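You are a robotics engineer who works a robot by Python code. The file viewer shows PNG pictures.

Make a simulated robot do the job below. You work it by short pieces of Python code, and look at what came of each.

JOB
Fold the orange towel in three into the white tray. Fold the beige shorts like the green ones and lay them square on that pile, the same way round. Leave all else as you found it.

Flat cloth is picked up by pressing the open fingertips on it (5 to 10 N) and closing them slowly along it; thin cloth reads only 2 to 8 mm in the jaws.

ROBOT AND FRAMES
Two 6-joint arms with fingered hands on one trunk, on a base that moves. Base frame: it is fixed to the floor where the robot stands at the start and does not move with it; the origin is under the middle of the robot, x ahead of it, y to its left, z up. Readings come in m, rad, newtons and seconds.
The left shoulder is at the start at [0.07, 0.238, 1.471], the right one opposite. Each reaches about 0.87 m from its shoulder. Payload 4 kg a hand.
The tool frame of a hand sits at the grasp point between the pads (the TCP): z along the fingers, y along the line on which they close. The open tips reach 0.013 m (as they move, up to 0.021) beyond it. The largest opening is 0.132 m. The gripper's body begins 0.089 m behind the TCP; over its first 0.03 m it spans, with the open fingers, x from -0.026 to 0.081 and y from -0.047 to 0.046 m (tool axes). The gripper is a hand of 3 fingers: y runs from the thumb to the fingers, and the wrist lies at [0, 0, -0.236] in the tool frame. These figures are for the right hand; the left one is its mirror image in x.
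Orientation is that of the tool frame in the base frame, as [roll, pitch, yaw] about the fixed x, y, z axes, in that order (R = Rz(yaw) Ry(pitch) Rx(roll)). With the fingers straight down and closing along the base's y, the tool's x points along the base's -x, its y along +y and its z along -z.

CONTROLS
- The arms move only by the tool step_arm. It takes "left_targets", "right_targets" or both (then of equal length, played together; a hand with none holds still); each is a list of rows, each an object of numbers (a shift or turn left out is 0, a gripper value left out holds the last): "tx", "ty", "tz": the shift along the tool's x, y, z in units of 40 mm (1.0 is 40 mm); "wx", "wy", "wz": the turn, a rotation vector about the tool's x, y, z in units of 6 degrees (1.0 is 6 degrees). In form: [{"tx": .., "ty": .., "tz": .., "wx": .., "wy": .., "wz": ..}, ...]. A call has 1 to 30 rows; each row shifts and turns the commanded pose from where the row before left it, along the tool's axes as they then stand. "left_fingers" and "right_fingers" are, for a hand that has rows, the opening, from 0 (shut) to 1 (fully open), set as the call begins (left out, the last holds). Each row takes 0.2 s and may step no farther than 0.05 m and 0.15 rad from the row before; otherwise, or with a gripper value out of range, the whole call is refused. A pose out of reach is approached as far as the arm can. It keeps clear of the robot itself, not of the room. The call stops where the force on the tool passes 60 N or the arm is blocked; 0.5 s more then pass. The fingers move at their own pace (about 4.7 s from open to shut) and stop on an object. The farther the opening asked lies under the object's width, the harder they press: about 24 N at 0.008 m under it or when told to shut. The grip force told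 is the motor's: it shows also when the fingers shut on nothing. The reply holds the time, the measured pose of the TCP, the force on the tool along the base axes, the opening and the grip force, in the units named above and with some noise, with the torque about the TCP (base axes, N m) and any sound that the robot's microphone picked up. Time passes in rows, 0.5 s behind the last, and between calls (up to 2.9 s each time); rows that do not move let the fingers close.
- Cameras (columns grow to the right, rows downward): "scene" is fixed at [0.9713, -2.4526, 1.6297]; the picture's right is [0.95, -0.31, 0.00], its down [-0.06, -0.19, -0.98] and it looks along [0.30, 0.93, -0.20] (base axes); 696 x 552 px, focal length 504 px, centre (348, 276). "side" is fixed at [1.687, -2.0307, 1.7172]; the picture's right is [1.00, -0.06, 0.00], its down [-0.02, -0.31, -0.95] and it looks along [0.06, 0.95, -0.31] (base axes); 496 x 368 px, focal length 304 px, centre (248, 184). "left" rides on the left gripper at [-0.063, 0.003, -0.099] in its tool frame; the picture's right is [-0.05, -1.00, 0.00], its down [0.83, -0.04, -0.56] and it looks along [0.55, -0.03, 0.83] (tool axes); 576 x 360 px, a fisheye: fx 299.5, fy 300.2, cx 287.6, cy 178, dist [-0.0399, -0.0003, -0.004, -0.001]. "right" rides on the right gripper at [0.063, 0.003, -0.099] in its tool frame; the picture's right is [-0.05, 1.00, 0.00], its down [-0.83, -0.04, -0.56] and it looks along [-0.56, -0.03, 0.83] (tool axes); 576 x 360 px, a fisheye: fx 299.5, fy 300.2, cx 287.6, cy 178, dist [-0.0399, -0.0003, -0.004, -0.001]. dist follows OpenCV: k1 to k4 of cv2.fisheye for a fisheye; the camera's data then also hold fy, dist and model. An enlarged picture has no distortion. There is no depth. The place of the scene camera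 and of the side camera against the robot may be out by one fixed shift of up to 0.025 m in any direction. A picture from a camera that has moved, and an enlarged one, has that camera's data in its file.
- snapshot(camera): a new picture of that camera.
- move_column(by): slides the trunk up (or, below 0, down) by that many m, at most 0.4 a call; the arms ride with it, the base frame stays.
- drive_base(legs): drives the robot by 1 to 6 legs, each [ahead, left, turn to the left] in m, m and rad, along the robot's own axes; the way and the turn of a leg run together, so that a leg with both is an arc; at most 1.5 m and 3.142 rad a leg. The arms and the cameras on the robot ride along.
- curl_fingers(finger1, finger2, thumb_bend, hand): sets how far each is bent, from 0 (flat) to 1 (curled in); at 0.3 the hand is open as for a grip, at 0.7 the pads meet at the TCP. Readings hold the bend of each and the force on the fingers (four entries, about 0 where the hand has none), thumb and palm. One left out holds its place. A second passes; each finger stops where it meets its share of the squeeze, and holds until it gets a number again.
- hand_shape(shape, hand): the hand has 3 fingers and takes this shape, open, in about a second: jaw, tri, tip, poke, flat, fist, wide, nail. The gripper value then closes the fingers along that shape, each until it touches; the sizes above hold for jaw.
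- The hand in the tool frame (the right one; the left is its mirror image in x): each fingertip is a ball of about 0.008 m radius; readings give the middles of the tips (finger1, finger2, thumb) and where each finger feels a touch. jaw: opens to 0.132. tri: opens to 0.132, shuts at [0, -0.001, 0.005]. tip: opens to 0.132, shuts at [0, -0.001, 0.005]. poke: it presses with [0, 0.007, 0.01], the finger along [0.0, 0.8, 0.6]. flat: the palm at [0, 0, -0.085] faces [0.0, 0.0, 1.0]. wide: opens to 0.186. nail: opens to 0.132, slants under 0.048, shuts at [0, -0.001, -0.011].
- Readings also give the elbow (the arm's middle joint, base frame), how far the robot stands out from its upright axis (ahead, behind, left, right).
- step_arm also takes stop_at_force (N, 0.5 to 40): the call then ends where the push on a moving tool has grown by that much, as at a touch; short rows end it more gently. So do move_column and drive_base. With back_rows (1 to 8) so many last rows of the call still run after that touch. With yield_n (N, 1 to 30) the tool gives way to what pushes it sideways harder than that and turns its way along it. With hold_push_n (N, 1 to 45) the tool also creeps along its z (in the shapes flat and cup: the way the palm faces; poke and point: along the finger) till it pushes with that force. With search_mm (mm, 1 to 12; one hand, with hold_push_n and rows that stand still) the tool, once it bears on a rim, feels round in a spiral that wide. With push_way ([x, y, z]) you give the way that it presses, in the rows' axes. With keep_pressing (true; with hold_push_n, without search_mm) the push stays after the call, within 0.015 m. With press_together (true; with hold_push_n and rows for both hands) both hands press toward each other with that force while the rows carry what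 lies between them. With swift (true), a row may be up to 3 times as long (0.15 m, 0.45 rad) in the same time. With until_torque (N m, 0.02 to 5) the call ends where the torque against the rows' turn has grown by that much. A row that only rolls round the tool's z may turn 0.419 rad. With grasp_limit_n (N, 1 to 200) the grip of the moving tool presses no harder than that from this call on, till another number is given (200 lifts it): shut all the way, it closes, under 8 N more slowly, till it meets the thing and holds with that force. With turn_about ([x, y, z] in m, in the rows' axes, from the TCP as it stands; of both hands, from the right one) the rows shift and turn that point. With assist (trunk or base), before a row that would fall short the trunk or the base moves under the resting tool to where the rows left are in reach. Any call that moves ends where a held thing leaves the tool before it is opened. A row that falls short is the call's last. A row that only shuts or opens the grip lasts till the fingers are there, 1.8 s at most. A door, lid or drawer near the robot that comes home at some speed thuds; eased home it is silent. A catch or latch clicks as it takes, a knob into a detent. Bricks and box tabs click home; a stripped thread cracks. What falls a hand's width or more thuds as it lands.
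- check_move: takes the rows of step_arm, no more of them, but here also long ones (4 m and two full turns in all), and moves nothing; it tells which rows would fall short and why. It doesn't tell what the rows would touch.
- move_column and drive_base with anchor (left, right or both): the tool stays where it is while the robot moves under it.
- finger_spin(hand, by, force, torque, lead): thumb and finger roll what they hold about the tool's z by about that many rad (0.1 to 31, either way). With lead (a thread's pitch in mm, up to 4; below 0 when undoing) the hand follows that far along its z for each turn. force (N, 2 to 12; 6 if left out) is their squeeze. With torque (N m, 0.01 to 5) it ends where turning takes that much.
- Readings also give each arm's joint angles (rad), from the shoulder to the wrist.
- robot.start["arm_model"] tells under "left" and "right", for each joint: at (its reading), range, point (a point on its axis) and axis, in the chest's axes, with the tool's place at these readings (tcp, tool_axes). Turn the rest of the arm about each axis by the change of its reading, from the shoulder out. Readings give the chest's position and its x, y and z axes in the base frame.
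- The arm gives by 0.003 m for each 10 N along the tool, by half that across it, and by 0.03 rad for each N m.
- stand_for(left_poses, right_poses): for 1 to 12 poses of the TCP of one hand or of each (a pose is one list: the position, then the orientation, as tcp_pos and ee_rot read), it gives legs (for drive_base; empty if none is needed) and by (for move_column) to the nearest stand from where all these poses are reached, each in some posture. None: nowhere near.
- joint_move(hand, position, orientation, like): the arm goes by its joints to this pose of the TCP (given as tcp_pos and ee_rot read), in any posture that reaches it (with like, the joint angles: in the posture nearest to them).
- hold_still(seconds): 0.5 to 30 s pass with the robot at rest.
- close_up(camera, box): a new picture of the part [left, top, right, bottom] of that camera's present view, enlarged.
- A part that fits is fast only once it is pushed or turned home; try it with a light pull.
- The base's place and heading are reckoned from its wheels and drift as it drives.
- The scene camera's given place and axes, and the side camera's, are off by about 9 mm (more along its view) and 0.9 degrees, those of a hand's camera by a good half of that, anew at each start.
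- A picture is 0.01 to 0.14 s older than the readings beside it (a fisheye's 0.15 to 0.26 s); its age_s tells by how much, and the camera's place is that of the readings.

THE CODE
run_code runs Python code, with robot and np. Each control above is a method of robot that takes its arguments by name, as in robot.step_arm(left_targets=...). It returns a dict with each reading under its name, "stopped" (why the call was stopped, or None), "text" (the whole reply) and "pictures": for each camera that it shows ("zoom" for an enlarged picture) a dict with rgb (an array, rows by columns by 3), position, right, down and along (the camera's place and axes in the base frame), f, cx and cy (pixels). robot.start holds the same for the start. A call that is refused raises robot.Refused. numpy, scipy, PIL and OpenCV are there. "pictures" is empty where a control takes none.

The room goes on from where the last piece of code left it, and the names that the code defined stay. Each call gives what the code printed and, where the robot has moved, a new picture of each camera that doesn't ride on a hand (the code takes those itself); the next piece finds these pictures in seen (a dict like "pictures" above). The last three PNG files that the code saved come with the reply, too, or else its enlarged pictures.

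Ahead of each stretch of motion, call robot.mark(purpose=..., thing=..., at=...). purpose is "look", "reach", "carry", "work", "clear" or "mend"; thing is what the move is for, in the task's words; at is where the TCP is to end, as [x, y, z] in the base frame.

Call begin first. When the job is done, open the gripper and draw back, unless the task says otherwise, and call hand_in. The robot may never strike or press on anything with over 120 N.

Request:
begin()

```text
The code runs in /workdir/runs/start0.
clock: 0.0
left_tcp_pos: [0.3397, 0.5207, 1.0125]
left_ee_rot: [-3.14, 0.0, -3.142]
left_ft_force: [0.0, 0.0, 0.0]
left_ft_torque: [0.0, 0.0, 0.0]
left_width: 0.1319
left_grip_force: 0.0
left_shape: jaw
left_bend: [0.3, 0.3, 0.3]
left_finger forces: [0.0, 0.0, 0.1, 0.0, 0.0, 0.1]
left_fingertips: [[-0.0121, 0.0742, 0.005], [0.0117, 0.0741, 0.0047], [0.0001, -0.0749, 0.0046]]
left_joint angles: [-0.585, 1.442, 0.0, 1.78, -1.831, 1.026, -1.328]
left_elbow: [0.072, 0.556, 1.42]
right_tcp_pos: [0.5442, -0.2367, 0.902]
right_ee_rot: [-3.142, -0.002, 3.142]
right_ft_force: [0.0, 0.0, 0.0]
right_ft_torque: [0.0, 0.0, 0.0]
right_width: 0.1319
right_grip_force: 0.1
right_shape: jaw
right_bend: [0.3, 0.3, 0.3]
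right_finger forces: [0.0, 0.0, 0.0, 0.0, 0.0, 0.0]
right_fingertips: [[0.0125, 0.0732, 0.005], [-0.0116, 0.0743, 0.0057], [-0.0002, -0.0748, 0.0038]]
right_joint angles: [0.426, 0.0, 0.0, 1.075, 0.0, -1.499, -1.571]
right_elbow: [0.229, -0.238, 1.192]
trunk travel left (down, up): [-0.917, 0.023]
robot x, y, heading: [-0.0002, 0.0036, 0.004]
stands out: [0.58, 0.24, 0.62, 0.32]
chest position: [0.0031, 0.0018, 1.471]
chest axes: [[1.0, 0.0, -0.0021], [0.0, 1.0, -0.0012], [0.0021, 0.0012, 1.0]]
at 0 s; pictures: scene, side
```

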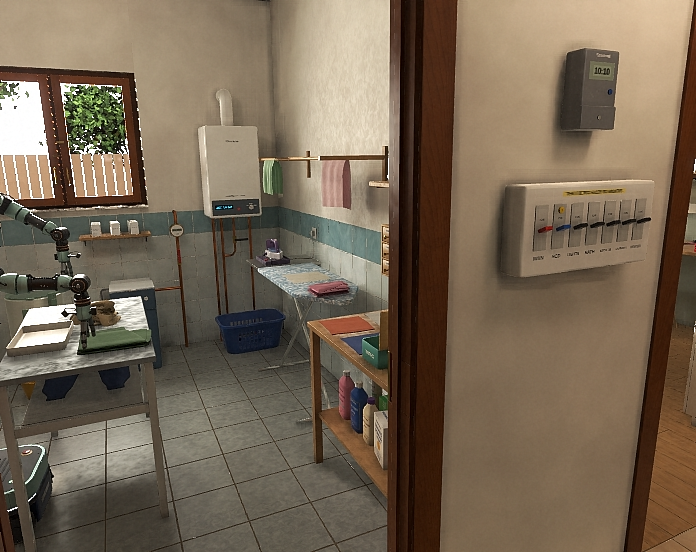

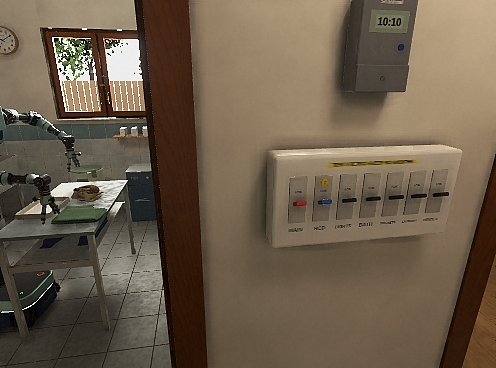

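```python
from PIL import Image
import cv2
print(robot.start.keys())
def save(p,name,scale=1):
    im=Image.fromarray(p['rgb'].astype(np.uint8))
    if scale!=1: im=im.resize((int(im.width*scale),int(im.height*scale)),Image.LANCZOS)
    im.save(name)
r=robot.close_up(camera='scene',box=[0,270,180,400]); print(r['text']); z1=r['pictures']['zoom']; save(z1,'a.png')
l0=robot.snapshot(camera='left')['pictures']['left']; save(l0,'l.png',2)
r0=robot.snapshot(camera='right')['pictures']['right']; save(r0,'r.png',2)
for p in (z1,l0,r0): print({k:v for k,v in p.items() if k!='rgb'})
```

```text
dict_keys(['stopped', 'text', 'clock', 'left_tcp_pos', 'left_ee_rot', 'left_ft_force', 'left_ft_torque', 'left_width', 'left_grip_force', 'left_shape', 'left_bend', 'left_finger forces', 'left_fingertips', 'left_joint angles', 'left_elbow', 'right_tcp_pos', 'right_ee_rot', 'right_ft_force', 'right_ft_torque', 'right_width', 'right_grip_force', 'right_shape', 'right_bend', 'right_finger forces', 'right_fingertips', 'right_joint angles', 'right_elbow', 'trunk travel left (down, up)', 'robot x, y, heading', 'stands out', 'chest position', 'chest axes', 'pictures', 'arm_model'])
3.87 times; it has an f, cx and cy of its own
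{'position': array([ 0.9713, -2.4526,  1.6297]), 'right': array([ 0.9518, -0.3068,  0.    ]), 'down': array([-0.0612, -0.1898, -0.9799]), 'along': array([ 0.3007,  0.9327, -0.1994]), 'f': 1949.7, 'cx': 1345.6, 'cy': 47.9, 'age_s': 0.094}
{'position': array([0.4013, 0.5248, 1.1111]), 'right': array([ 0.0505, -0.9987,  0.0015]), 'down': array([-0.8306, -0.0412,  0.5552]), 'along': array([-0.5545, -0.0292, -0.8317]), 'f': 299.5, 'cx': 287.6, 'cy': 178.0, 'fy': 300.2, 'dist': array([-0.0399, -0.0003, -0.004 , -0.001 ]), 'model': 'fisheye', 'age_s': 0.186}
{'position': array([ 0.4825, -0.2325,  1.0012]), 'right': array([ 5.350e-02,  9.985e-01, -9.000e-04]), 'down': array([ 0.831 , -0.044 ,  0.5546]), 'along': array([ 0.5538, -0.0304, -0.8321]), 'f': 299.5, 'cx': 287.6, 'cy': 178.0, 'fy': 300.2, 'dist': array([-0.0399, -0.0003, -0.004 , -0.001 ]), 'model': 'fisheye', 'age_s': 0.193}
at 0 s; pictures: a.png, l.png, r.png
```

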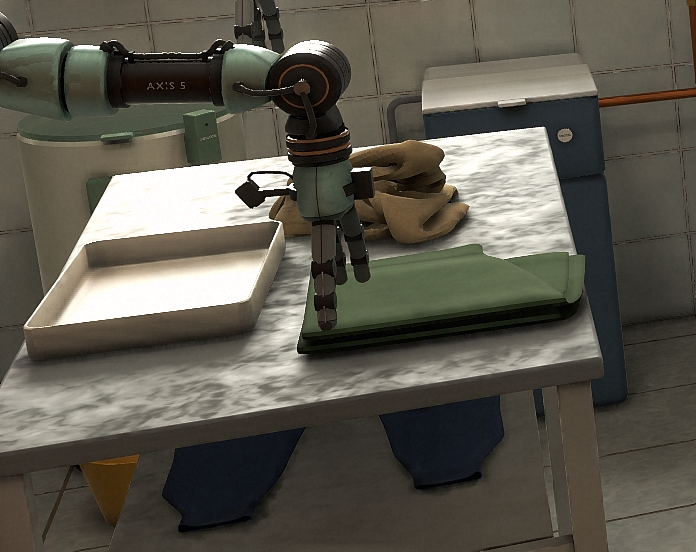

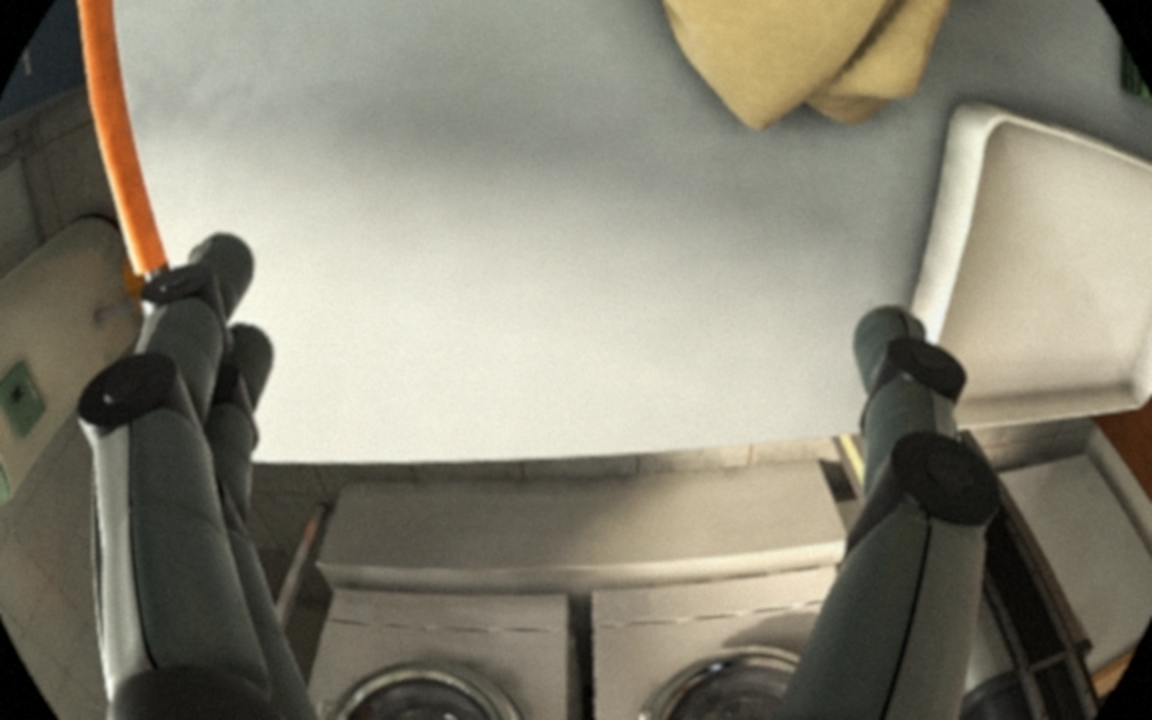

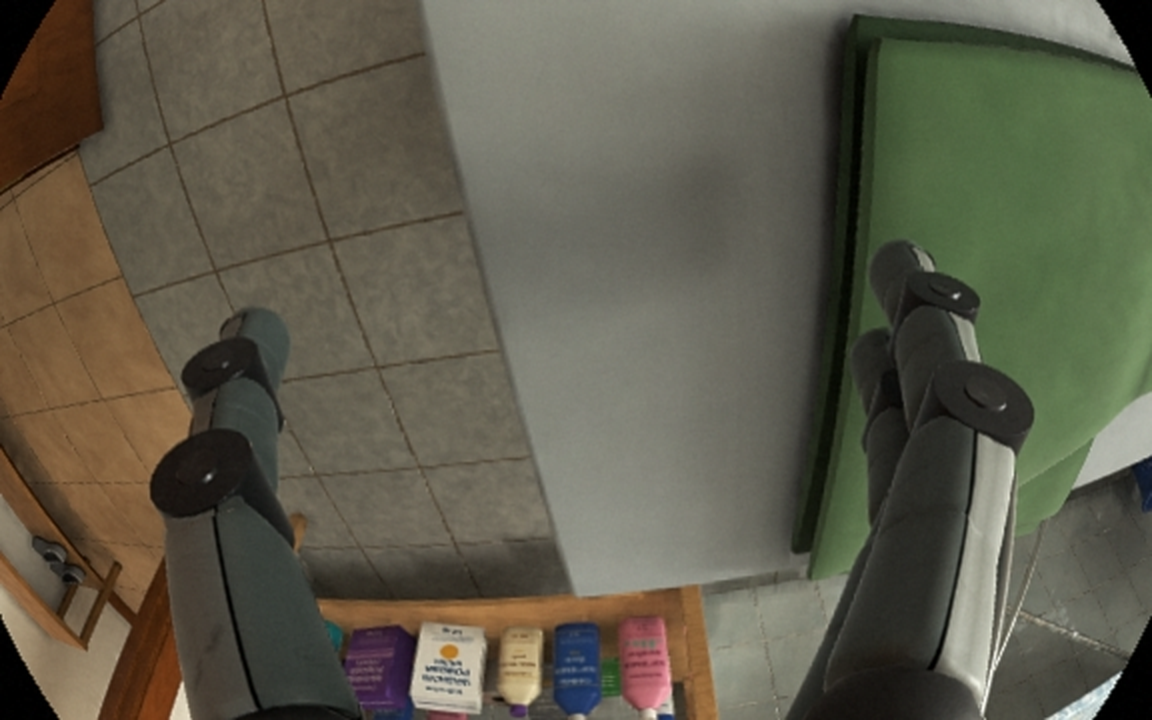

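```python
r=robot.close_up(camera='scene',box=[240,220,410,400]); z2=r['pictures']['zoom']; save(z2,'a.png')
r=robot.close_up(camera='side',box=[0,140,140,260]); z3=r['pictures']['zoom']; save(z3,'b.png')
r=robot.close_up(camera='scene',box=[50,280,166,372]); z4=r['pictures']['zoom']; save(z4,'c.png')
print(robot.start['arm_model'])
```

```text
{'left': {'at': [-0.58434, 1.44129, 0.0, 1.77989, -1.83068, 1.02556, -1.32785], 'range': [[-1.15192, 2.96706], [-0.40143, 2.56563], [0.0, 0.0], [0.03491, 2.51327], [-2.86234, 2.86234], [-2.00713, 2.00713], [-3.00197, 3.00197]], 'point': [[0.0669, 0.1661, 0.0008], [0.0669, 0.2359, 0.0009], [0.0601, 0.3313, -0.0094], [0.0692, 0.5538, -0.0498], [0.1563, 0.5621, -0.1084], [0.3347, 0.5181, -0.219], [0.3349, 0.5181, -0.274]], 'axis': [[0.0, -1.0, -0.0012], [0.8352, 0.0007, -0.5499], [0.0, 0.0, 0.0], [-0.5453, -0.1281, -0.8284], [-0.8318, 0.2053, 0.5158], [0.2406, 0.9706, 0.0017], [-0.0037, -0.0008, 1.0]], 'slides': [False, False, False, False, False, False, False], 'tcp': [0.3355, 0.5183, -0.4554], 'tool_axes': [[-1.0, 0.0, -0.0037], [-0.0001, 1.0, 0.0008], [0.0037, 0.0008, -1.0]]}, 'right': {'at': [0.42534, 0.00035, 0.0, 1.0746, 0.0007, -1.49889, -1.5708], 'range': [[-1.15192, 2.96706], [-0.40143, 2.56563], [0.0, 0.0], [0.03491, 2.51327], [-2.86234, 2.86234], [-2.00713, 2.00713], [-3.00197, 3.00197]], 'point': [[0.0669, -0.1696, 0.0004], [0.0669, -0.2394, 0.0003], [0.1068, -0.2394, -0.0872], [0.227, -0.2392, -0.279], [0.3257, -0.2392, -0.3158], [0.5397, -0.2392, -0.3306], [0.5398, -0.2391, -0.3856]], 'axis': [[0.0, -1.0, -0.0012], [-0.9101, 0.0005, -0.4144], [0.0, 0.0, 0.0], [-0.0001, -1.0, -0.0009], [0.9976, -0.0001, -0.0687], [-0.0002, -1.0, -0.0015], [0.0031, 0.0015, -1.0]], 'slides': [False, False, False, False, False, False, False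], 'tcp': [0.5404, -0.2388, -0.5669], 'tool_axes': [[-1.0, 0.0001, -0.0031], [0.0001, 1.0, 0.0015], [0.0031, 0.0015, -1.0]]}}
at 0 s; pictures: a.png, b.png, c.png
```

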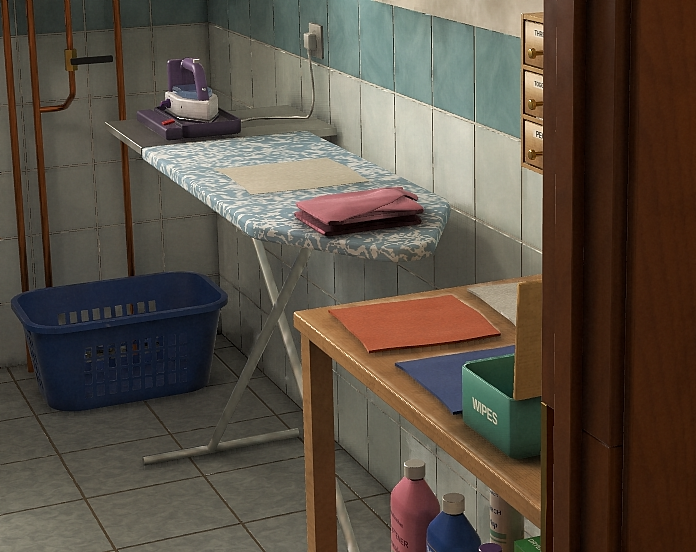

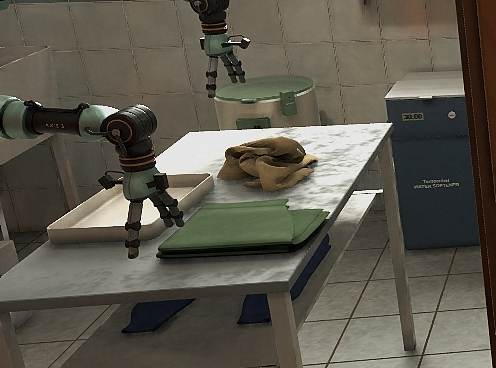

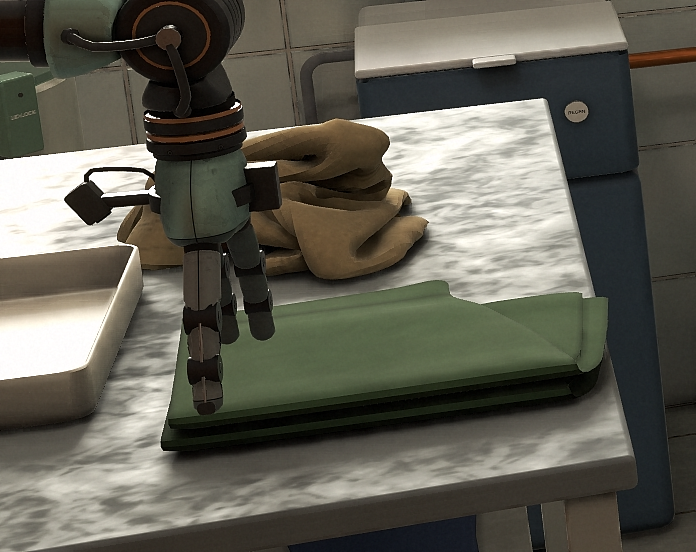

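```python
from scipy.spatial.transform import Rotation as Rot
def ray(p,u,v):
    if p.get('model')=='fisheye':
        K=np.array([[p['f'],0,p['cx']],[0,p['fy'],p['cy']],[0,0,1.]])
        xd=(u-p['cx'])/p['f']; yd=(v-p['cy'])/p['fy']
        td=np.hypot(xd,yd); th=td; k=p['dist']
        for _ in range(20):
            th=td/(1+k[0]*th**2+k[1]*th**4+k[2]*th**6+k[3]*th**8)
        s=np.sin(th)/max(td,1e-9)
        d=np.array([xd*s,yd*s,np.cos(th)])
    else:
        d=np.array([(u-p['cx'])/p['f'],(v-p['cy'])/p.get('fy',p['f']),1.])
    w=d[0]*np.array(p['right'])+d[1]*np.array(p['down'])+d[2]*np.array(p['along'])
    return np.array(p['position']),w/np.linalg.norm(w)
def onz(p,u,v,z):
    o,d=ray(p,u,v); return o+d*(z-o[2])/d[2]
def proj(p,X):
    X=np.atleast_2d(X)-np.array(p['position'])
    c=np.stack([X@p['right'],X@p['down'],X@p['along']],-1)
    if p.get('model')=='fisheye':
        r=np.hypot(c[:,0],c[:,1]); th=np.arctan2(r,c[:,2]); k=p['dist']
        td=th*(1+k[0]*th**2+k[1]*th**4+k[2]*th**6+k[3]*th**8)
        uv=np.stack([p['cx']+p['f']*td*c[:,0]/np.maximum(r,1e-9),p['cy']+p['fy']*td*c[:,1]/np.maximum(r,1e-9)],-1)
        uv[th>1.3]=-1e4
        return uv
    uv=np.stack([p['cx']+p['f']*c[:,0]/c[:,2],p['cy']+p.get('fy',p['f'])*c[:,1]/c[:,2]],-1)
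    uv[c[:,2]<=0]=-1e4
    return uv
def tri(*obs):
    A=np.zeros((3,3));b=np.zeros(3);R=[]
    for p,u,v in obs:
        o,d=ray(p,u,v); M=np.eye(3)-np.outer(d,d); A+=M;b+=M@o;R.append((o,M))
    X=np.linalg.solve(A,b)
    return X.round(4),[round(float(np.linalg.norm(M@(X-o))),4) for o,M in R]
print('table corners')
print(tri((z1,547,127),(z3,392,123)))
print(tri((z1,601,358),(z3,288,281)))
print(tri((z1,113,175),(z3,192,132)))
print('green',tri((z1,298,351),(z3,157,256)), tri((z1,298,351),(z3,157,256),(r0,853/2,15/2)))
print('tray',tri((z1,25,328),(z3,47,229)),tri((z1,282,222),(z3,212,175)))
r=robot.close_up(camera='left',box=[0,0,200,200]); save(r['pictures']['zoom'],'a.png')
r=robot.close_up(camera='scene',box=[0,350,116,442]); save(r['pictures']['zoom'],'b.png')
r=robot.close_up(camera='scene',box=[290,290,406,382]); z5=r['pictures']['zoom']; save(z5,'c.png')
```

```text
table corners
(array([0.692 , 0.8225, 0.8615]), [0.0232, 0.0232])
(array([ 0.8193, -0.2565,  0.8504]), [0.0141, 0.0141])
(array([0.0753, 0.835 , 0.8348]), [0.0183, 0.0183])
green (array([ 0.4958, -0.1332,  0.8542]), [0.0116, 0.0116]) (array([ 0.495 , -0.1539,  0.8586]), [0.0134, 0.016, 0.0171])
tray (array([ 0.2041, -0.0245,  0.8765]), [0.0112, 0.0112]) (array([0.4068, 0.2954, 0.8856]), [0.0163, 0.0163])
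at 0 s; pictures: a.png, b.png, c.png
```

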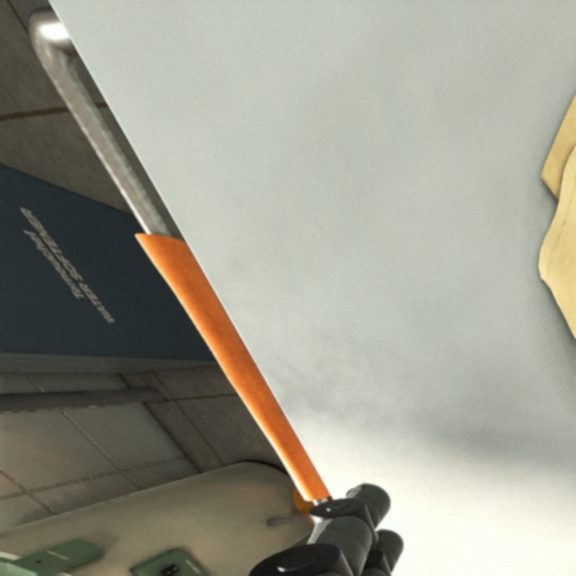

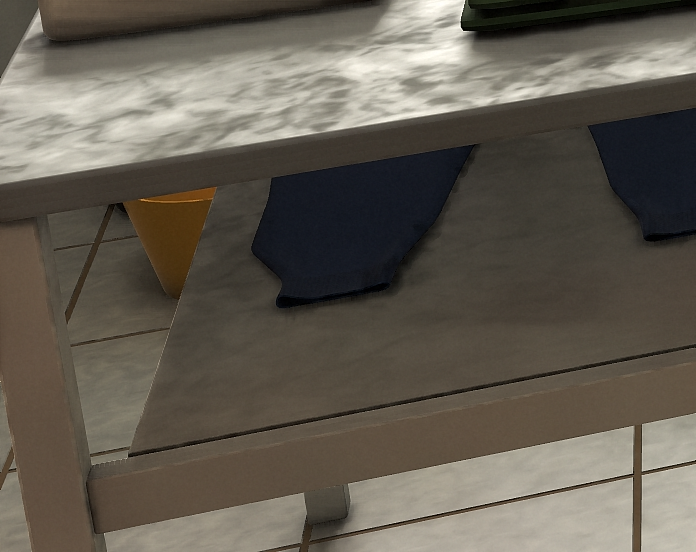

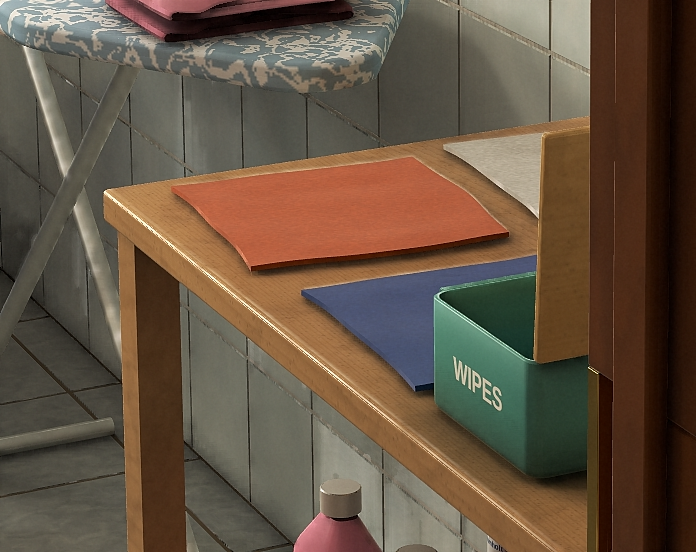

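```python
for z in (0.82,0.84,0.86):
    print('z',z)
    print(' r corner',onz(r0,573/2,594/2,z).round(3),'r edge',onz(r0,421/2,0,z).round(3),'green',onz(r0,853/2,15/2,z).round(3),onz(r0,793/2,552/2,z).round(3))
    print(' l near edge',onz(l0,255/2,462/2,z).round(3),onz(l0,850/2,436/2,z).round(3),'left edge',onz(l0,50/2.88,0,z).round(3),onz(l0,330/2.88,495/2.88,z).round(3), 'tray',onz(l0,965/2,103/2,z+.03).round(3))
    print(' scene',onz(z1,601,358,z).round(3),onz(z1,547,127,z).round(3),onz(z1,113,175,z).round(3),onz(z1,298,351,z).round(3))
    print(' side',onz(z3,288,281,z).round(3),onz(z3,392,123,z).round(3),onz(z3,192,132,z).round(3),onz(z3,157,256,z).round(3))
def tcpR(rpy): return Rot.from_euler('xyz',rpy).as_matrix()
s=robot.start
for h in ('left','right'):
    R=tcpR(s[h+'_ee_rot']); T=np.array(s[h+'_tcp_pos'])+np.array(s[h+'_fingertips'])@R.T
    print(h,T.round(3),proj(z1,T).round(0),proj(z3,T).round(0),proj(z4,T).round(0))
r=robot.close_up(camera='scene',box=[0,190,140,330]); z6=r['pictures']['zoom']; save(z6,'a.png')
r=robot.close_up(camera='side',box=[40,170,123,232]); z7=r['pictures']['zoom']; save(z7,'b.png',2)
```

```text
z 0.82
 r corner [ 0.756 -0.249  0.82 ] r edge [ 0.475 -0.278  0.82 ] green [ 0.48  -0.146  0.82 ] [ 0.733 -0.131  0.82 ]
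 l near edge [0.097 0.755 0.82 ] [0.149 0.316 0.82 ] left edge [0.475 0.891 0.82 ] [0.206 0.743 0.82 ] tray [0.39  0.327 0.85 ]
 scene [ 0.806 -0.129  0.82 ] [0.661 1.105 0.82 ] [0.033 0.974 0.82 ] [0.464 0.006 0.82 ]
 side [ 0.807 -0.225  0.82 ] [0.677 0.882 0.82 ] [0.085 0.824 0.82 ] [ 0.467 -0.085  0.82 ]
z 0.84
 r corner [ 0.726 -0.247  0.84 ] r edge [ 0.476 -0.273  0.84 ] green [ 0.481 -0.155  0.84 ] [ 0.705 -0.143  0.84 ]
 l near edge [0.118 0.74  0.84 ] [0.166 0.331 0.84 ] left edge [0.47  0.866 0.84 ] [0.219 0.728 0.84 ] tray [0.391 0.342 0.87 ]
 scene [ 0.81  -0.186  0.84 ] [0.669 1.017 0.84 ] [0.056 0.89  0.84 ] [ 0.477 -0.055  0.84 ]
 side [ 0.826 -0.265  0.84 ] [0.699 0.817 0.84 ] [0.12 0.76 0.84] [ 0.494 -0.128  0.84 ]
z 0.86
 r corner [ 0.696 -0.245  0.86 ] r edge [ 0.477 -0.268  0.86 ] green [ 0.481 -0.165  0.86 ] [ 0.677 -0.154  0.86 ]
 l near edge [0.139 0.724 0.86 ] [0.184 0.345 0.86 ] left edge [0.465 0.841 0.86 ] [0.232 0.713 0.86 ] tray [0.392 0.357 0.89 ]
 scene [ 0.814 -0.243  0.86 ] [0.676 0.929 0.86 ] [0.08  0.805 0.86 ] [ 0.489 -0.115  0.86 ]
 side [ 0.846 -0.306  0.86 ] [0.722 0.752 0.86 ] [0.156 0.697 0.86 ] [ 0.522 -0.172  0.86 ]
left [[0.352 0.595 1.007]
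 [0.328 0.595 1.008]
 [0.34  0.446 1.008]] [[276.  97.]
 [258.  97.]
 [244. 120.]] [[235.  92.]
 [226.  92.]
 [204. 107.]] [[129.  51.]
 [100.  53.]
 [ 78.  88.]]
right [[ 0.532 -0.164  0.897]
 [ 0.556 -0.162  0.896]
 [ 0.544 -0.311  0.898]] [[329. 329.]
 [353. 328.]
 [317. 374.]] [[161. 238.]
 [173. 238.]
 [126. 269.]] [[210. 413.]
 [248. 410.]
 [191. 481.]]
at 0 s; pictures: a.png, b.png
```

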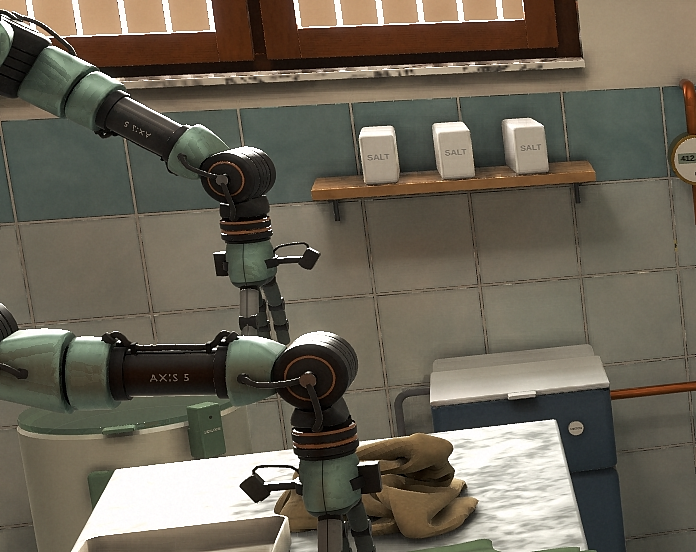

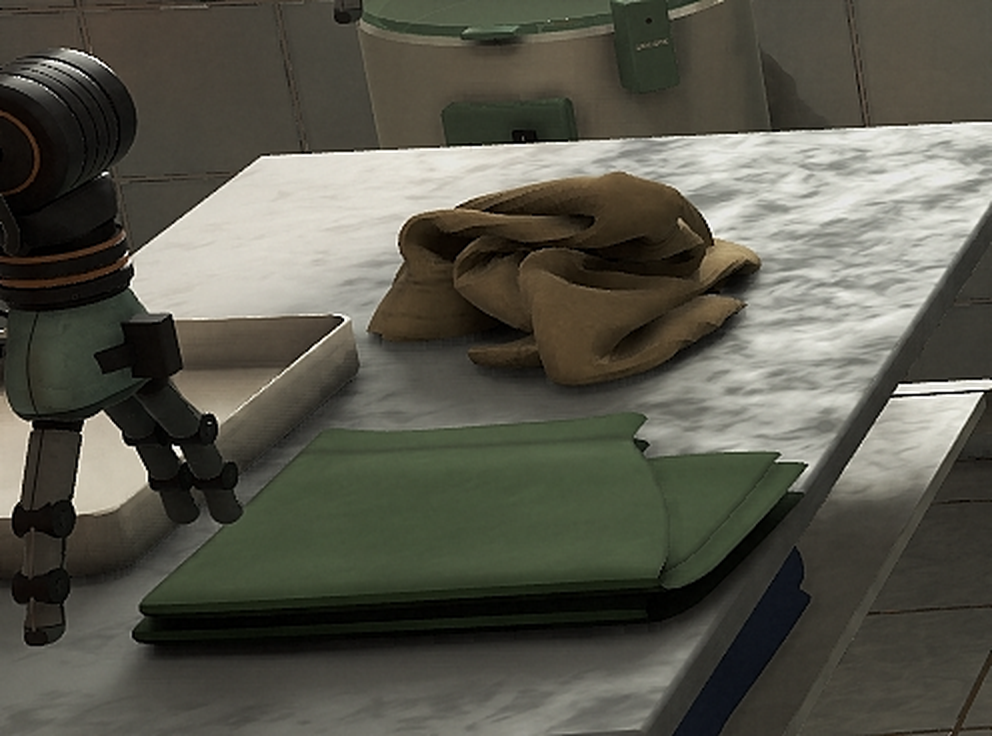

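```python
from scipy.optimize import least_squares
r=robot.close_up(camera='side',box=[0,140,140,260]); z3=r['pictures']['zoom']
def crop(p,box,name,sc=4):
    im=Image.fromarray(p['rgb'].astype(np.uint8)).crop(box); im=im.resize((im.width*sc,im.height*sc),Image.BICUBIC); im.save(name)
r=robot.close_up(camera='side',box=[30,150,113,212]); z8=r['pictures']['zoom']; save(z8,'a.png',2)
r=robot.close_up(camera='side',box=[0,185,83,247]); z9=r['pictures']['zoom']; save(z9,'b.png',2)
r=robot.close_up(camera='scene',box=[0,295,116,387]); z10=r['pictures']['zoom']; save(z10,'c.png',1.5)
```

```text
at 0 s; pictures: a.png, b.png, c.png
```

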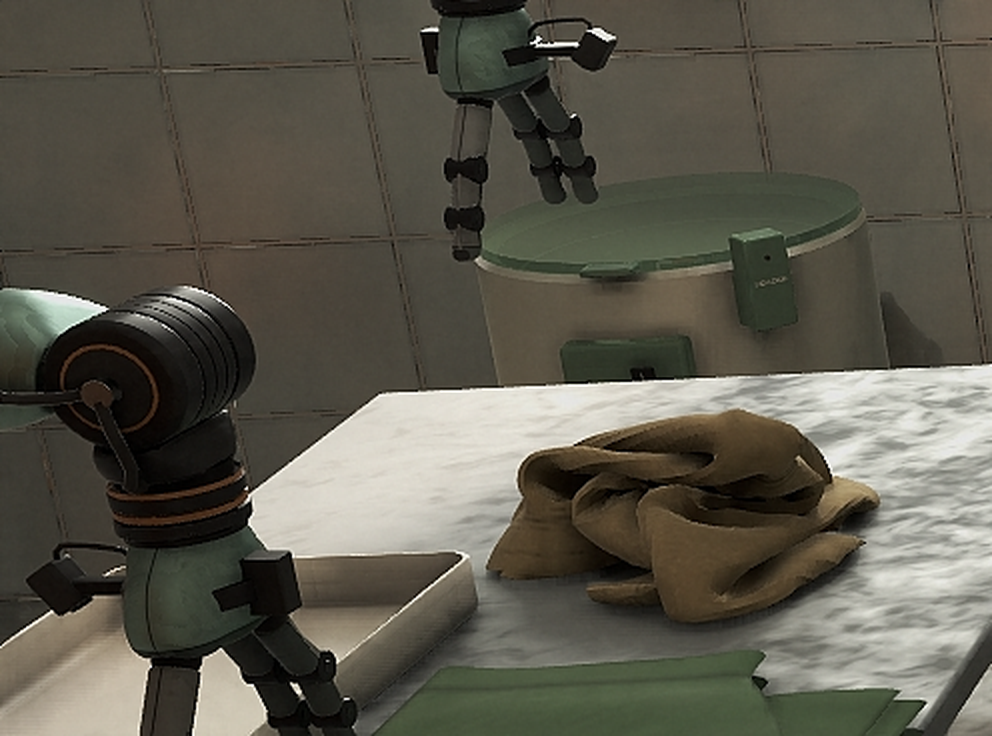

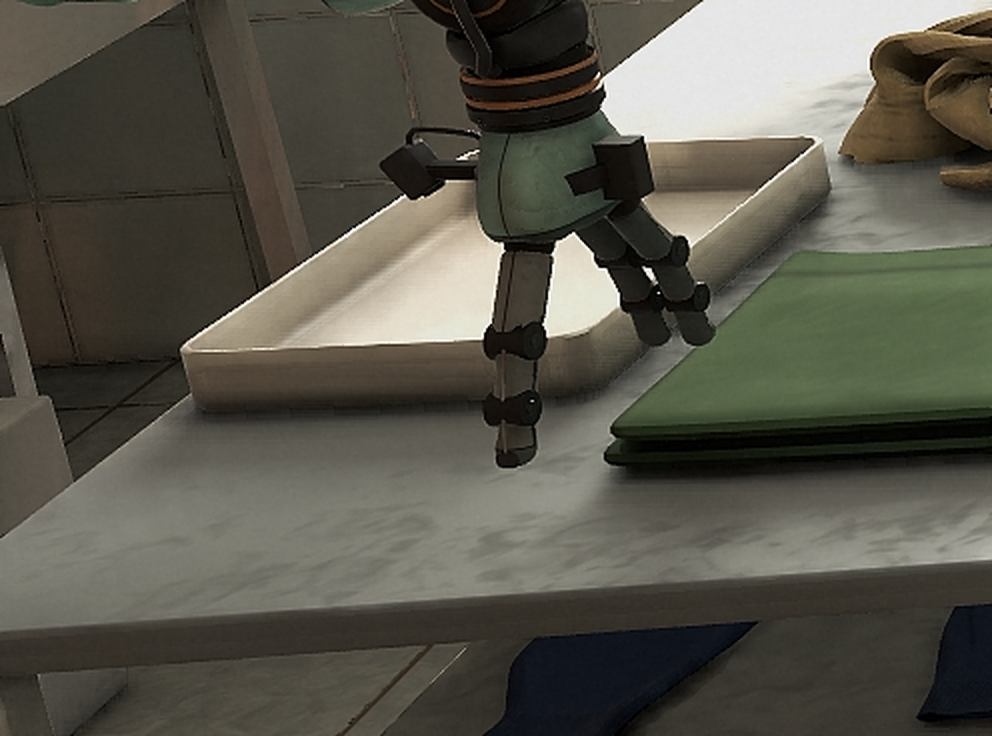

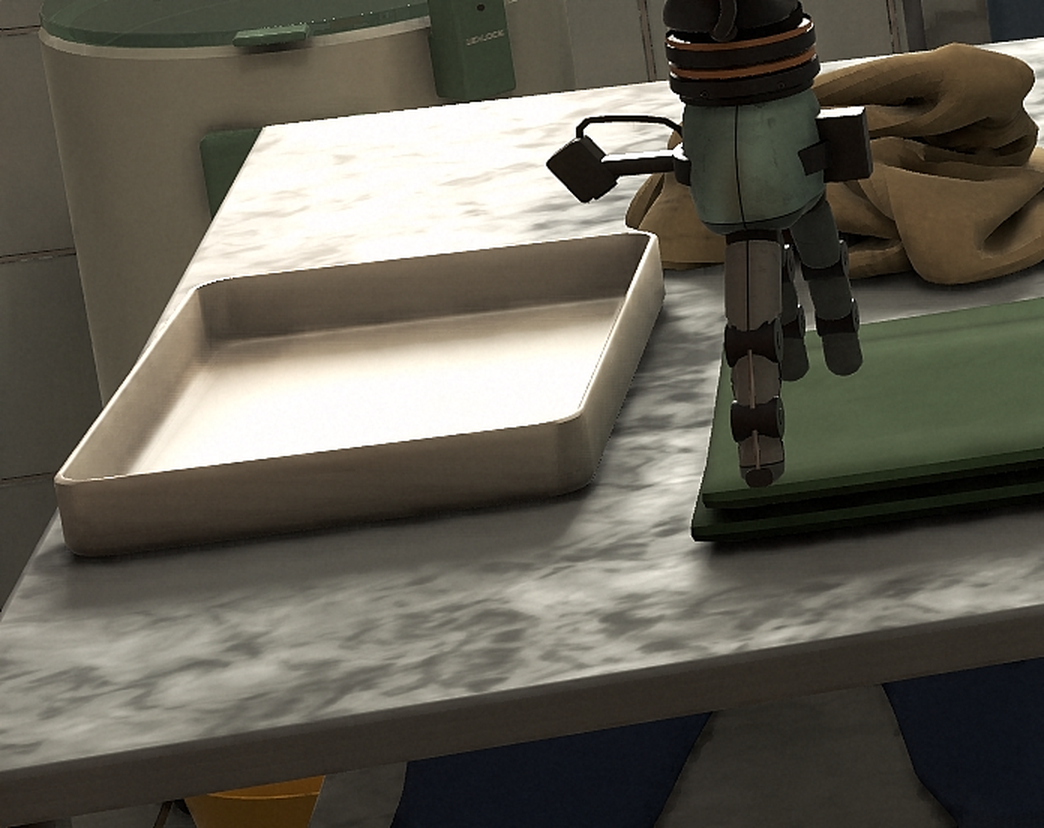

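```python
def adj(p,rv,t):
    q=dict(p); R=Rot.from_rotvec(rv).as_matrix()
    for k in('right','down','along'): q[k]=R@np.array(p[k])
    q['position']=np.array(p['position'])+t
    return q
TL=np.array(s['left_tcp_pos'])+np.array(s['left_fingertips'])@tcpR(s['left_ee_rot']).T
TR=np.array(s['right_tcp_pos'])+np.array(s['right_fingertips'])@tcpR(s['right_ee_rot']).T
# (cam, pic, u, v, point or name, sigma px)
obs=[('sd',z8,585/2,191/2,TL[0],1.5),('sd',z8,554/2,192/2,TL[1],1.5),('sd',z8,467/2,249/2,TL[2],1.5),
('sd',z9,652/2,331/2,TR[0],1.5),('sd',z9,698/2,331/2,TR[1],1.5),('sd',z9,516/2,452/2,TR[2],1.5),
('sc',z10,792/1.5,364/1.5,TR[0],3),('sc',z10,844/1.5,359/1.5,TR[1],2),('sc',z10,762/1.5,468/1.5,TR[2],2),
('sc',z6,281,338,TL[0],8),
('sc',z10,262/1.5,126/1.5,'NL',2),('sd',z8,380/2,393/2,'NL',1.5),
('sc',z4,546,99,'FL',2),('sd',z3,392,123,'FL',1.5),
('sc',z4,635,459,'FR',3),('sd',z3,288,281,'FR',2),('r',r0,573/2,594/2,'FR',1.5),
('sc',z10,692/1.5,531/1.5,'G',2),('sd',z9,606/2,455/2,'G',1.5),('r',r0,855/2,15/2,'G',1.5),
('sc',z10,652/1.5,232/1.5,'T',3),('sd',z9,818/2,138/2,'T',2),('l',l0,990/2,112/2,'T',4),
('sc',z10,58/1.5,480/1.5,'T2',3),('sd',z9,183/2,349/2,'T2',2),
]
def unpack(x):
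    rv={'sc':x[0:3],'sd':x[3:6],'l':x[6:9],'r':x[9:12]}
    t={'sc':x[12:15]+x[15:18],'sd':x[12:15]+x[18:21],'l':x[21:24],'r':x[24:27]}
    cx,cy,a,w,l,z=x[27:33]
    ex=np.array([np.cos(a),np.sin(a),0]);ey=np.array([-np.sin(a),np.cos(a),0]);c=np.array([cx,cy,z])
    P={'NL':c-ex*w/2+ey*l/2,'FL':c+ex*w/2+ey*l/2,'FR':c+ex*w/2-ey*l/2,'NR':c-ex*w/2-ey*l/2,'G':np.array([x[33],x[34],z+0.006]),'T':x[35:38],'T2':np.array([x[38],x[39],x[37]])}
    return rv,t,P,ex,ey
lines=[('r',r0,421/2,0,'FR','ey'),('r',r0,500/2,350/2,'FR','ey'),('l',l0,255/2,462/2,'NL','ex'),('l',l0,850/2,436/2,'NL','ex'),('l',l0,50/2.88,0,'NL','ey'),('l',l0,330/2.88,495/2.88,'NL','ey'),
('sd',z9,0,633/2,'FR','ey'),('sc',z10,0,772/1.5,'FR','ey'),('sc',z10,0,612/1.5,'NL','ex'),('sd',z9,0,541/2,'NL','ex')]
def res(x):
    rv,t,P,ex,ey=unpack(x); out=[]
    for c,p,u,v,X,sg in obs:
        X=P[X] if isinstance(X,str) else X
        out+=list((proj(adj(p,rv[c],t[c]),X)[0]-[u,v])/sg)
    for c,p,u,v,n,e in lines:
        X=onz(adj(p,rv[c],t[c]),u,v,x[32]); out.append((X-P[n])@(ex if e=='ex' else ey)/(0.003 if c in 'lr' else 0.006))
    out+=list(x[0:6]/0.012)+list(x[6:12]/0.006)+list(x[12:15]/0.013)+list(x[15:21]/0.007)+list(x[21:27]/0.003)
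    return np.array(out)
x0=np.zeros(40); x0[27:]=[0.45,0.28,0.11,0.6,1.1,0.83,0.48,-0.15,0.39,0.3,0.87,0.2,-0.02]
so=least_squares(res,x0); rvC,tC,P,ex,ey=unpack(so.x)
print(so.cost,so.x[27:33].round(4)); print({k:v.round(3) for k,v in P.items()}); print(rvC,tC); print(so.fun.round(1))
print(np.sqrt(np.diag(np.linalg.inv(so.jac.T@so.jac)))[27:].round(4))
```

```text
320.10292698815397 [0.4352 0.2615 0.1276 0.5933 1.1049 0.8037]
{'NL': array([0.071, 0.772, 0.804]), 'FL': array([0.659, 0.847, 0.804]), 'FR': array([ 0.8  , -0.249,  0.804]), 'NR': array([ 0.211, -0.324,  0.804]), 'G': array([ 0.477, -0.136,  0.81 ]), 'T': array([0.38 , 0.301, 0.838]), 'T2': array([ 0.189, -0.037,  0.838])}
{'sc': array([-0.01529817,  0.01457183,  0.00221905]), 'sd': array([-0.00293049,  0.00152482,  0.00929481]), 'l': array([-0.01927428,  0.04307468, -0.02658777]), 'r': array([-0.00080362, -0.00503234,  0.00658143])} {'sc': array([-0.0006419 ,  0.01396434, -0.02889226]), 'sd': array([ 0.00048601,  0.00716482, -0.02630944]), 'l': array([ 0.00220898, -0.00196325, -0.0165024 ]), 'r': array([-0.00252125, -0.00079436,  0.00854102])}
[  1.1   0.9   0.2   0.6   0.1   0.   -0.3   0.5  -0.    0.3  -0.5  -1.1
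  -0.7   0.6   0.5   0.9  -0.2  -0.5   1.    0.5   1.   -0.9  -1.3  -1.1
  -1.2   0.2  -0.2  -1.5   0.2  -1.3   0.1  -0.8   0.7   1.4   0.6   1.4
   0.8   1.2   0.5  -0.9  -0.9   0.6   0.4  -0.4   0.3  -1.1   0.   -0.3
  -0.1   0.2   1.8   0.5   4.1  -4.   15.2 -14.5   0.2  -1.2  -0.1   0.5
  -1.3   1.2   0.2  -0.2   0.1   0.8  -3.2   7.2  -4.4  -0.1  -0.8   1.1
  -0.    0.7  -1.9  -0.1   0.7  -0.7   0.1  -0.3  -0.3   0.7  -0.7  -5.5
  -0.8  -0.3   2.8]
[0.0019 0.0031 0.0027 0.003  0.0054 0.0015 0.0016 0.003  0.0026 0.005
 0.002  0.0035 0.0057]
at 0 s; pictures: none, as the robot has not moved
```

```python
lz=robot.close_up(camera='left',box=[0,0,200,200])['pictures']['zoom']
print({k:v for k,v in lz.items() if k!='rgb'})
lines[4]=('l',lz,50,0,'NL','ey'); lines[5]=('l',lz,330,495,'NL','ey')
so=least_squares(res,x0); rvC,tC,P,ex,ey=unpack(so.x)
print(so.cost,so.x[27:33].round(4)); print({k:v.round(3) for k,v in P.items()}); print(rvC,tC); print(so.fun.round(1))
print(np.sqrt(np.diag(np.linalg.inv(so.jac.T@so.jac)))[27:].round(4))
```

```text
{'position': array([0.4013, 0.5248, 1.1111]), 'right': array([ 0.0505, -0.9987,  0.0015]), 'down': array([-0.8306, -0.0412,  0.5552]), 'along': array([-0.5545, -0.0292, -0.8317]), 'f': 254.2, 'cx': 545.0, 'cy': 545.0, 'age_s': 0.186}
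19.67471419602472 [0.437  0.2608 0.1193 0.5964 1.0951 0.8005]
{'NL': array([0.076, 0.769, 0.8  ]), 'FL': array([0.668, 0.84 , 0.8  ]), 'FR': array([ 0.798, -0.247,  0.8  ]), 'NR': array([ 0.206, -0.318,  0.8  ]), 'G': array([ 0.475, -0.133,  0.806]), 'T': array([0.386, 0.294, 0.838]), 'T2': array([ 0.191, -0.039,  0.838])}
{'sc': array([-0.01954327,  0.01554749, -0.00335104]), 'sd': array([-0.00401037, -0.00355791,  0.00789852]), 'l': array([-0.00246097,  0.00035213,  0.00141149]), 'r': array([ 0.00135044, -0.00241768,  0.00466661])} {'sc': array([-0.01084067,  0.00645069, -0.01784511]), 'sd': array([-0.00309552,  0.00141615, -0.01648454]), 'l': array([-0.00101959, -0.00186055, -0.00078478]), 'r': array([-0.00344054,  0.00133166,  0.00704646])}
[ 0.4  0.5 -0.4  0.2 -0.4 -0.4 -0.3  0.4 -0.   0.3 -0.2 -1.2 -0.9  0.2
  0.2  0.3  0.3 -0.8  0.5  0.3  0.6 -0.7 -0.6 -0.6 -0.3  0.1  0.6 -0.4
 -0.7 -0.9 -0.2 -0.1  0.3  1.   0.2  1.9  1.3  1.6  0.7 -0.8 -0.3  0.4
  0.7  0.1  0.1  0.7  0.2 -0.2 -0.3 -0.1  1.2  0.2  0.3 -0.3 -0.1  0.5
 -0.3 -0.7  0.1  0.7 -1.6  1.3 -0.3 -0.3 -0.3  0.7 -0.4  0.1  0.2  0.2
 -0.4  0.8 -0.5  0.3 -1.2 -0.7  0.4 -0.4  0.4 -0.3 -0.2 -0.3 -0.6 -0.3
 -1.1  0.4  2.3]
[0.0019 0.0031 0.0027 0.003  0.0052 0.0016 0.0016 0.003  0.0026 0.0051
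 0.0021 0.0034 0.0057]
at 0 s; pictures: 017_zoom.png
```

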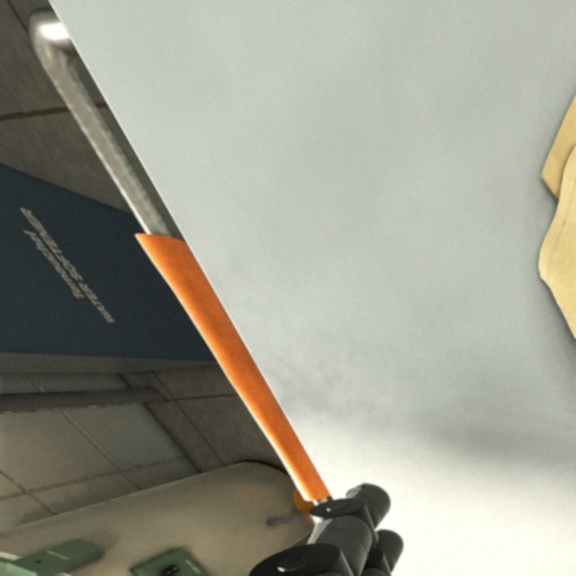

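```python
TC=np.array([0.437,0.261,0.]); TA=0.1193; ZT=0.80
EX=np.array([np.cos(TA),np.sin(TA),0]);EY=np.array([-np.sin(TA),np.cos(TA),0]);EZ=np.array([0,0,1.])
def W(a,b,h=0): return TC+a*EX+b*EY+(ZT+h)*EZ
def Tb(X):
    X=np.array(X)-TC; return np.array([X@EX,X@EY,X[2]-ZT])
def fix(p,c): return adj(p,rvC[c],tC[c])
def ortho(p,h=0,a=(-0.35,0.35),b=(-0.6,0.7),ppm=900,name=None,grid=0.05,gain=1.0):
    # picture: up=+a, right=-b
    nb=int((b[1]-b[0])*ppm);na=int((a[1]-a[0])*ppm)
    B,A=np.meshgrid(b[1]-np.arange(nb)/ppm,a[1]-np.arange(na)/ppm)
    X=TC+A[...,None]*EX+B[...,None]*EY+(ZT+h)*EZ
    uv=proj(p,X.reshape(-1,3)).reshape(na,nb,2).astype(np.float32)
    im=cv2.remap(np.ascontiguousarray(p['rgb'].astype(np.uint8)),uv[...,0],uv[...,1],cv2.INTER_CUBIC)
    im=np.clip(im.astype(float)*gain,0,255).astype(np.uint8)
    if grid:
        for aa in np.arange(np.ceil(a[0]/grid-1e-6)*grid,a[1],grid):
            v=int(round((a[1]-aa)*ppm)); cv2.putText(im,'%.2f'%aa,(2,v+4),0,0.4,(255,0,0),1)
            for bb in np.arange(np.ceil(b[0]/grid-1e-6)*grid,b[1],grid):
                u=int(round((b[1]-bb)*ppm)); cv2.drawMarker(im,(u,v),(0,200,255),cv2.MARKER_CROSS,5,1)
        for bb in np.arange(np.ceil(b[0]/grid-1e-6)*grid,b[1],grid):
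            u=int(round((b[1]-bb)*ppm)); cv2.putText(im,'%.2f'%bb,(u-16,12),0,0.35,(255,0,0),1)
    if name: Image.fromarray(im).save(name)
    return im
sc=robot.close_up(camera='scene',box=[0,280,165,400])['pictures']['zoom']
sd=robot.close_up(camera='side',box=[10,165,135,250])['pictures']['zoom']
ortho(fix(sc,'sc'),0.025,name='a.png',gain=1.4); ortho(fix(sd,'sd'),0.025,name='b.png',gain=1.4)
ortho(fix(l0,'l'),0.0,name='c.png')
for uv in [(137,235),(185,241),(305,500),(330,497),(45,25),(150,225)]:
    print(uv,[Tb(onz(fix(lz,'l'),*uv,z)).round(3) for z in (0.78,0.75)])
```

```text
(137, 235) [array([ 0.118,  0.606, -0.02 ]), array([ 0.129,  0.637, -0.05 ])]
(185, 241) [array([ 0.112,  0.568, -0.02 ]), array([ 0.123,  0.595, -0.05 ])]
(305, 500) [array([-0.127,  0.606, -0.02 ]), array([-0.138,  0.637, -0.05 ])]
(330, 497) [array([-0.125,  0.569, -0.02 ]), array([-0.136,  0.597, -0.05 ])]
(45, 25) [array([ 0.208,  0.578, -0.02 ]), array([ 0.227,  0.607, -0.05 ])]
(150, 225) [array([ 0.122,  0.589, -0.02 ]), array([ 0.134,  0.619, -0.05 ])]
at 0 s; pictures: a.png, b.png, c.png
```

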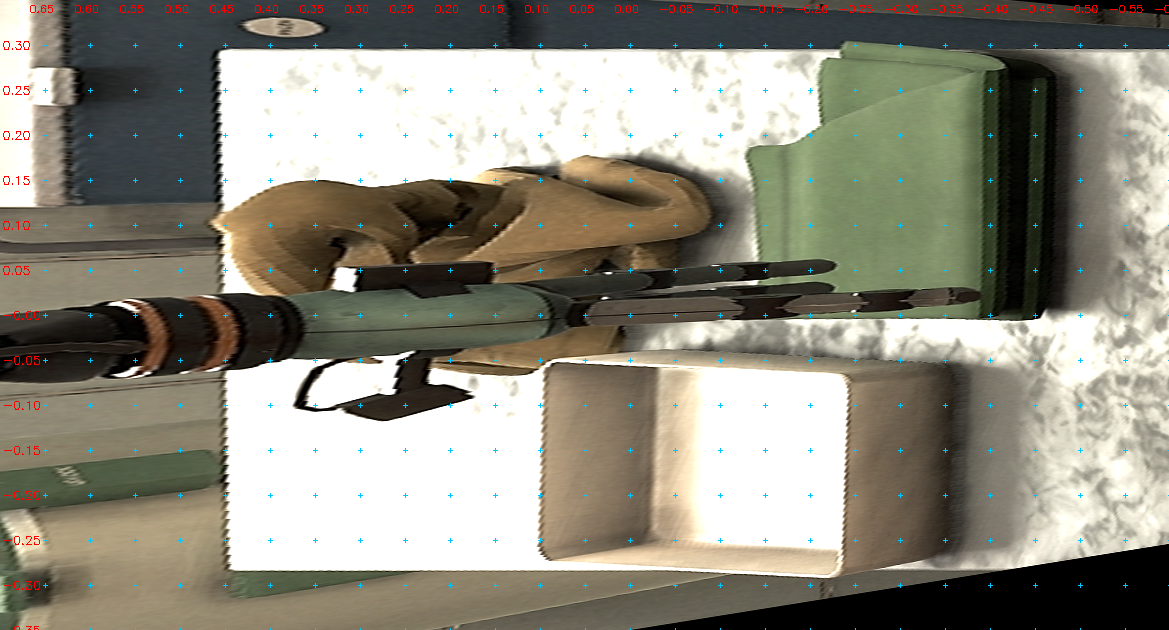

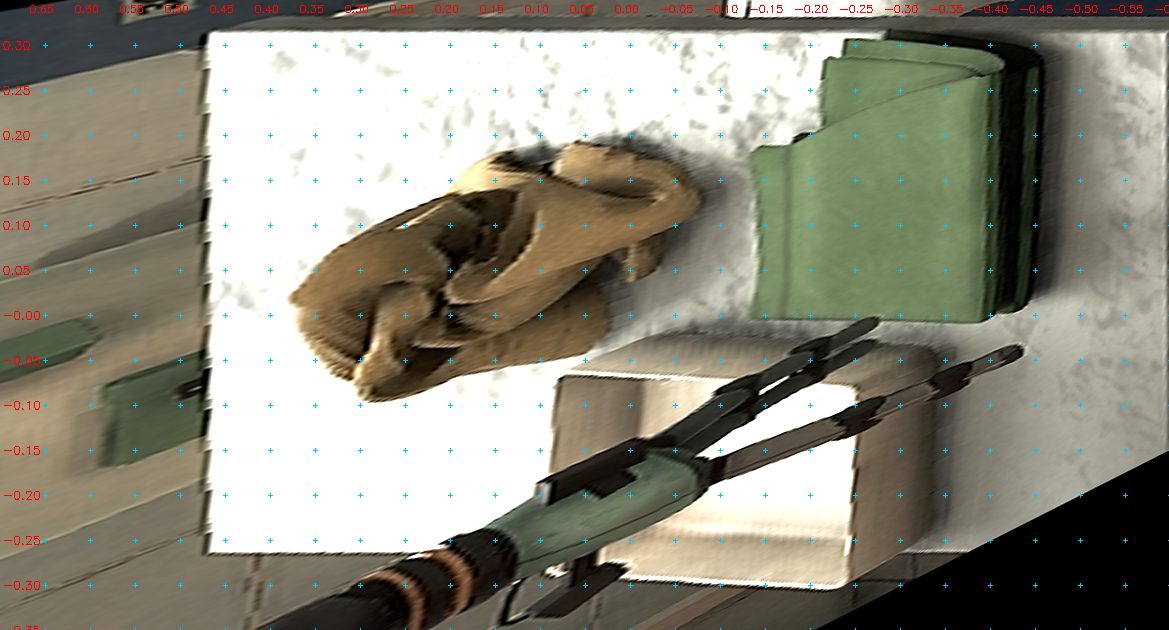

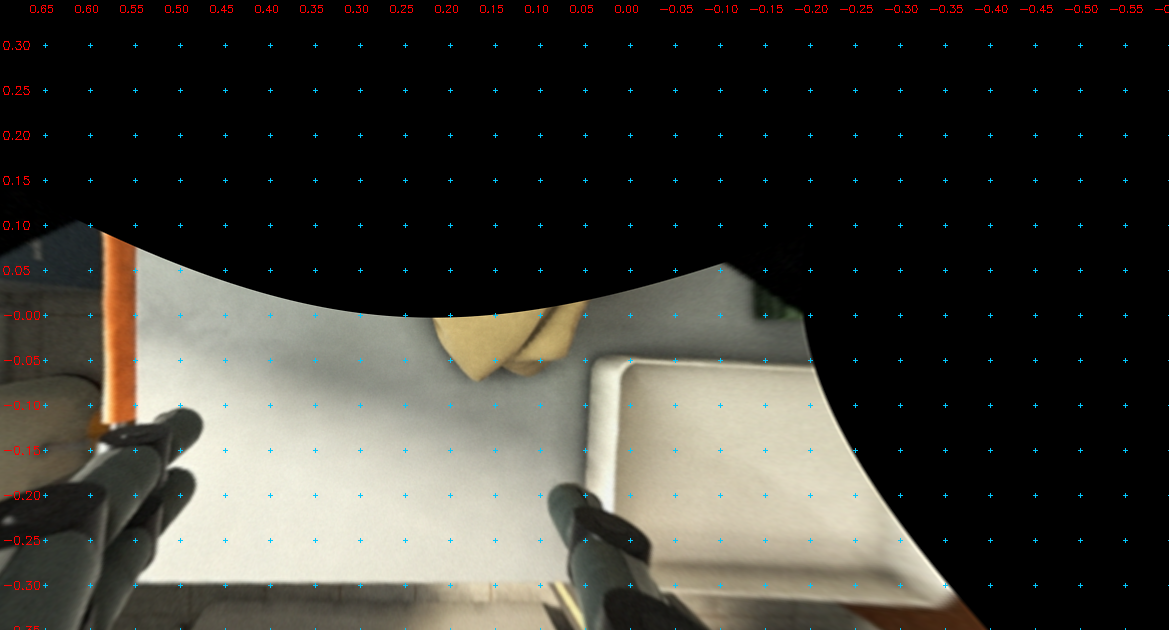

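```python
g1=robot.close_up(camera='right',box=[376,0,576,200])['pictures']['zoom']; save(g1,'a.png',1.6)
g2=robot.close_up(camera='right',box=[376,160,576,360])['pictures']['zoom']; save(g2,'b.png',1.6)
g3=robot.close_up(camera='scene',box=[70,315,160,365])['pictures']['zoom']
im=(255*(g3['rgb']/255.)**0.55).astype(np.uint8); Image.fromarray(im).resize((im.shape[1]*2,im.shape[0]*2),Image.LANCZOS).save('c.png')
```

```text
at 0 s; pictures: a.png, b.png, c.png
```

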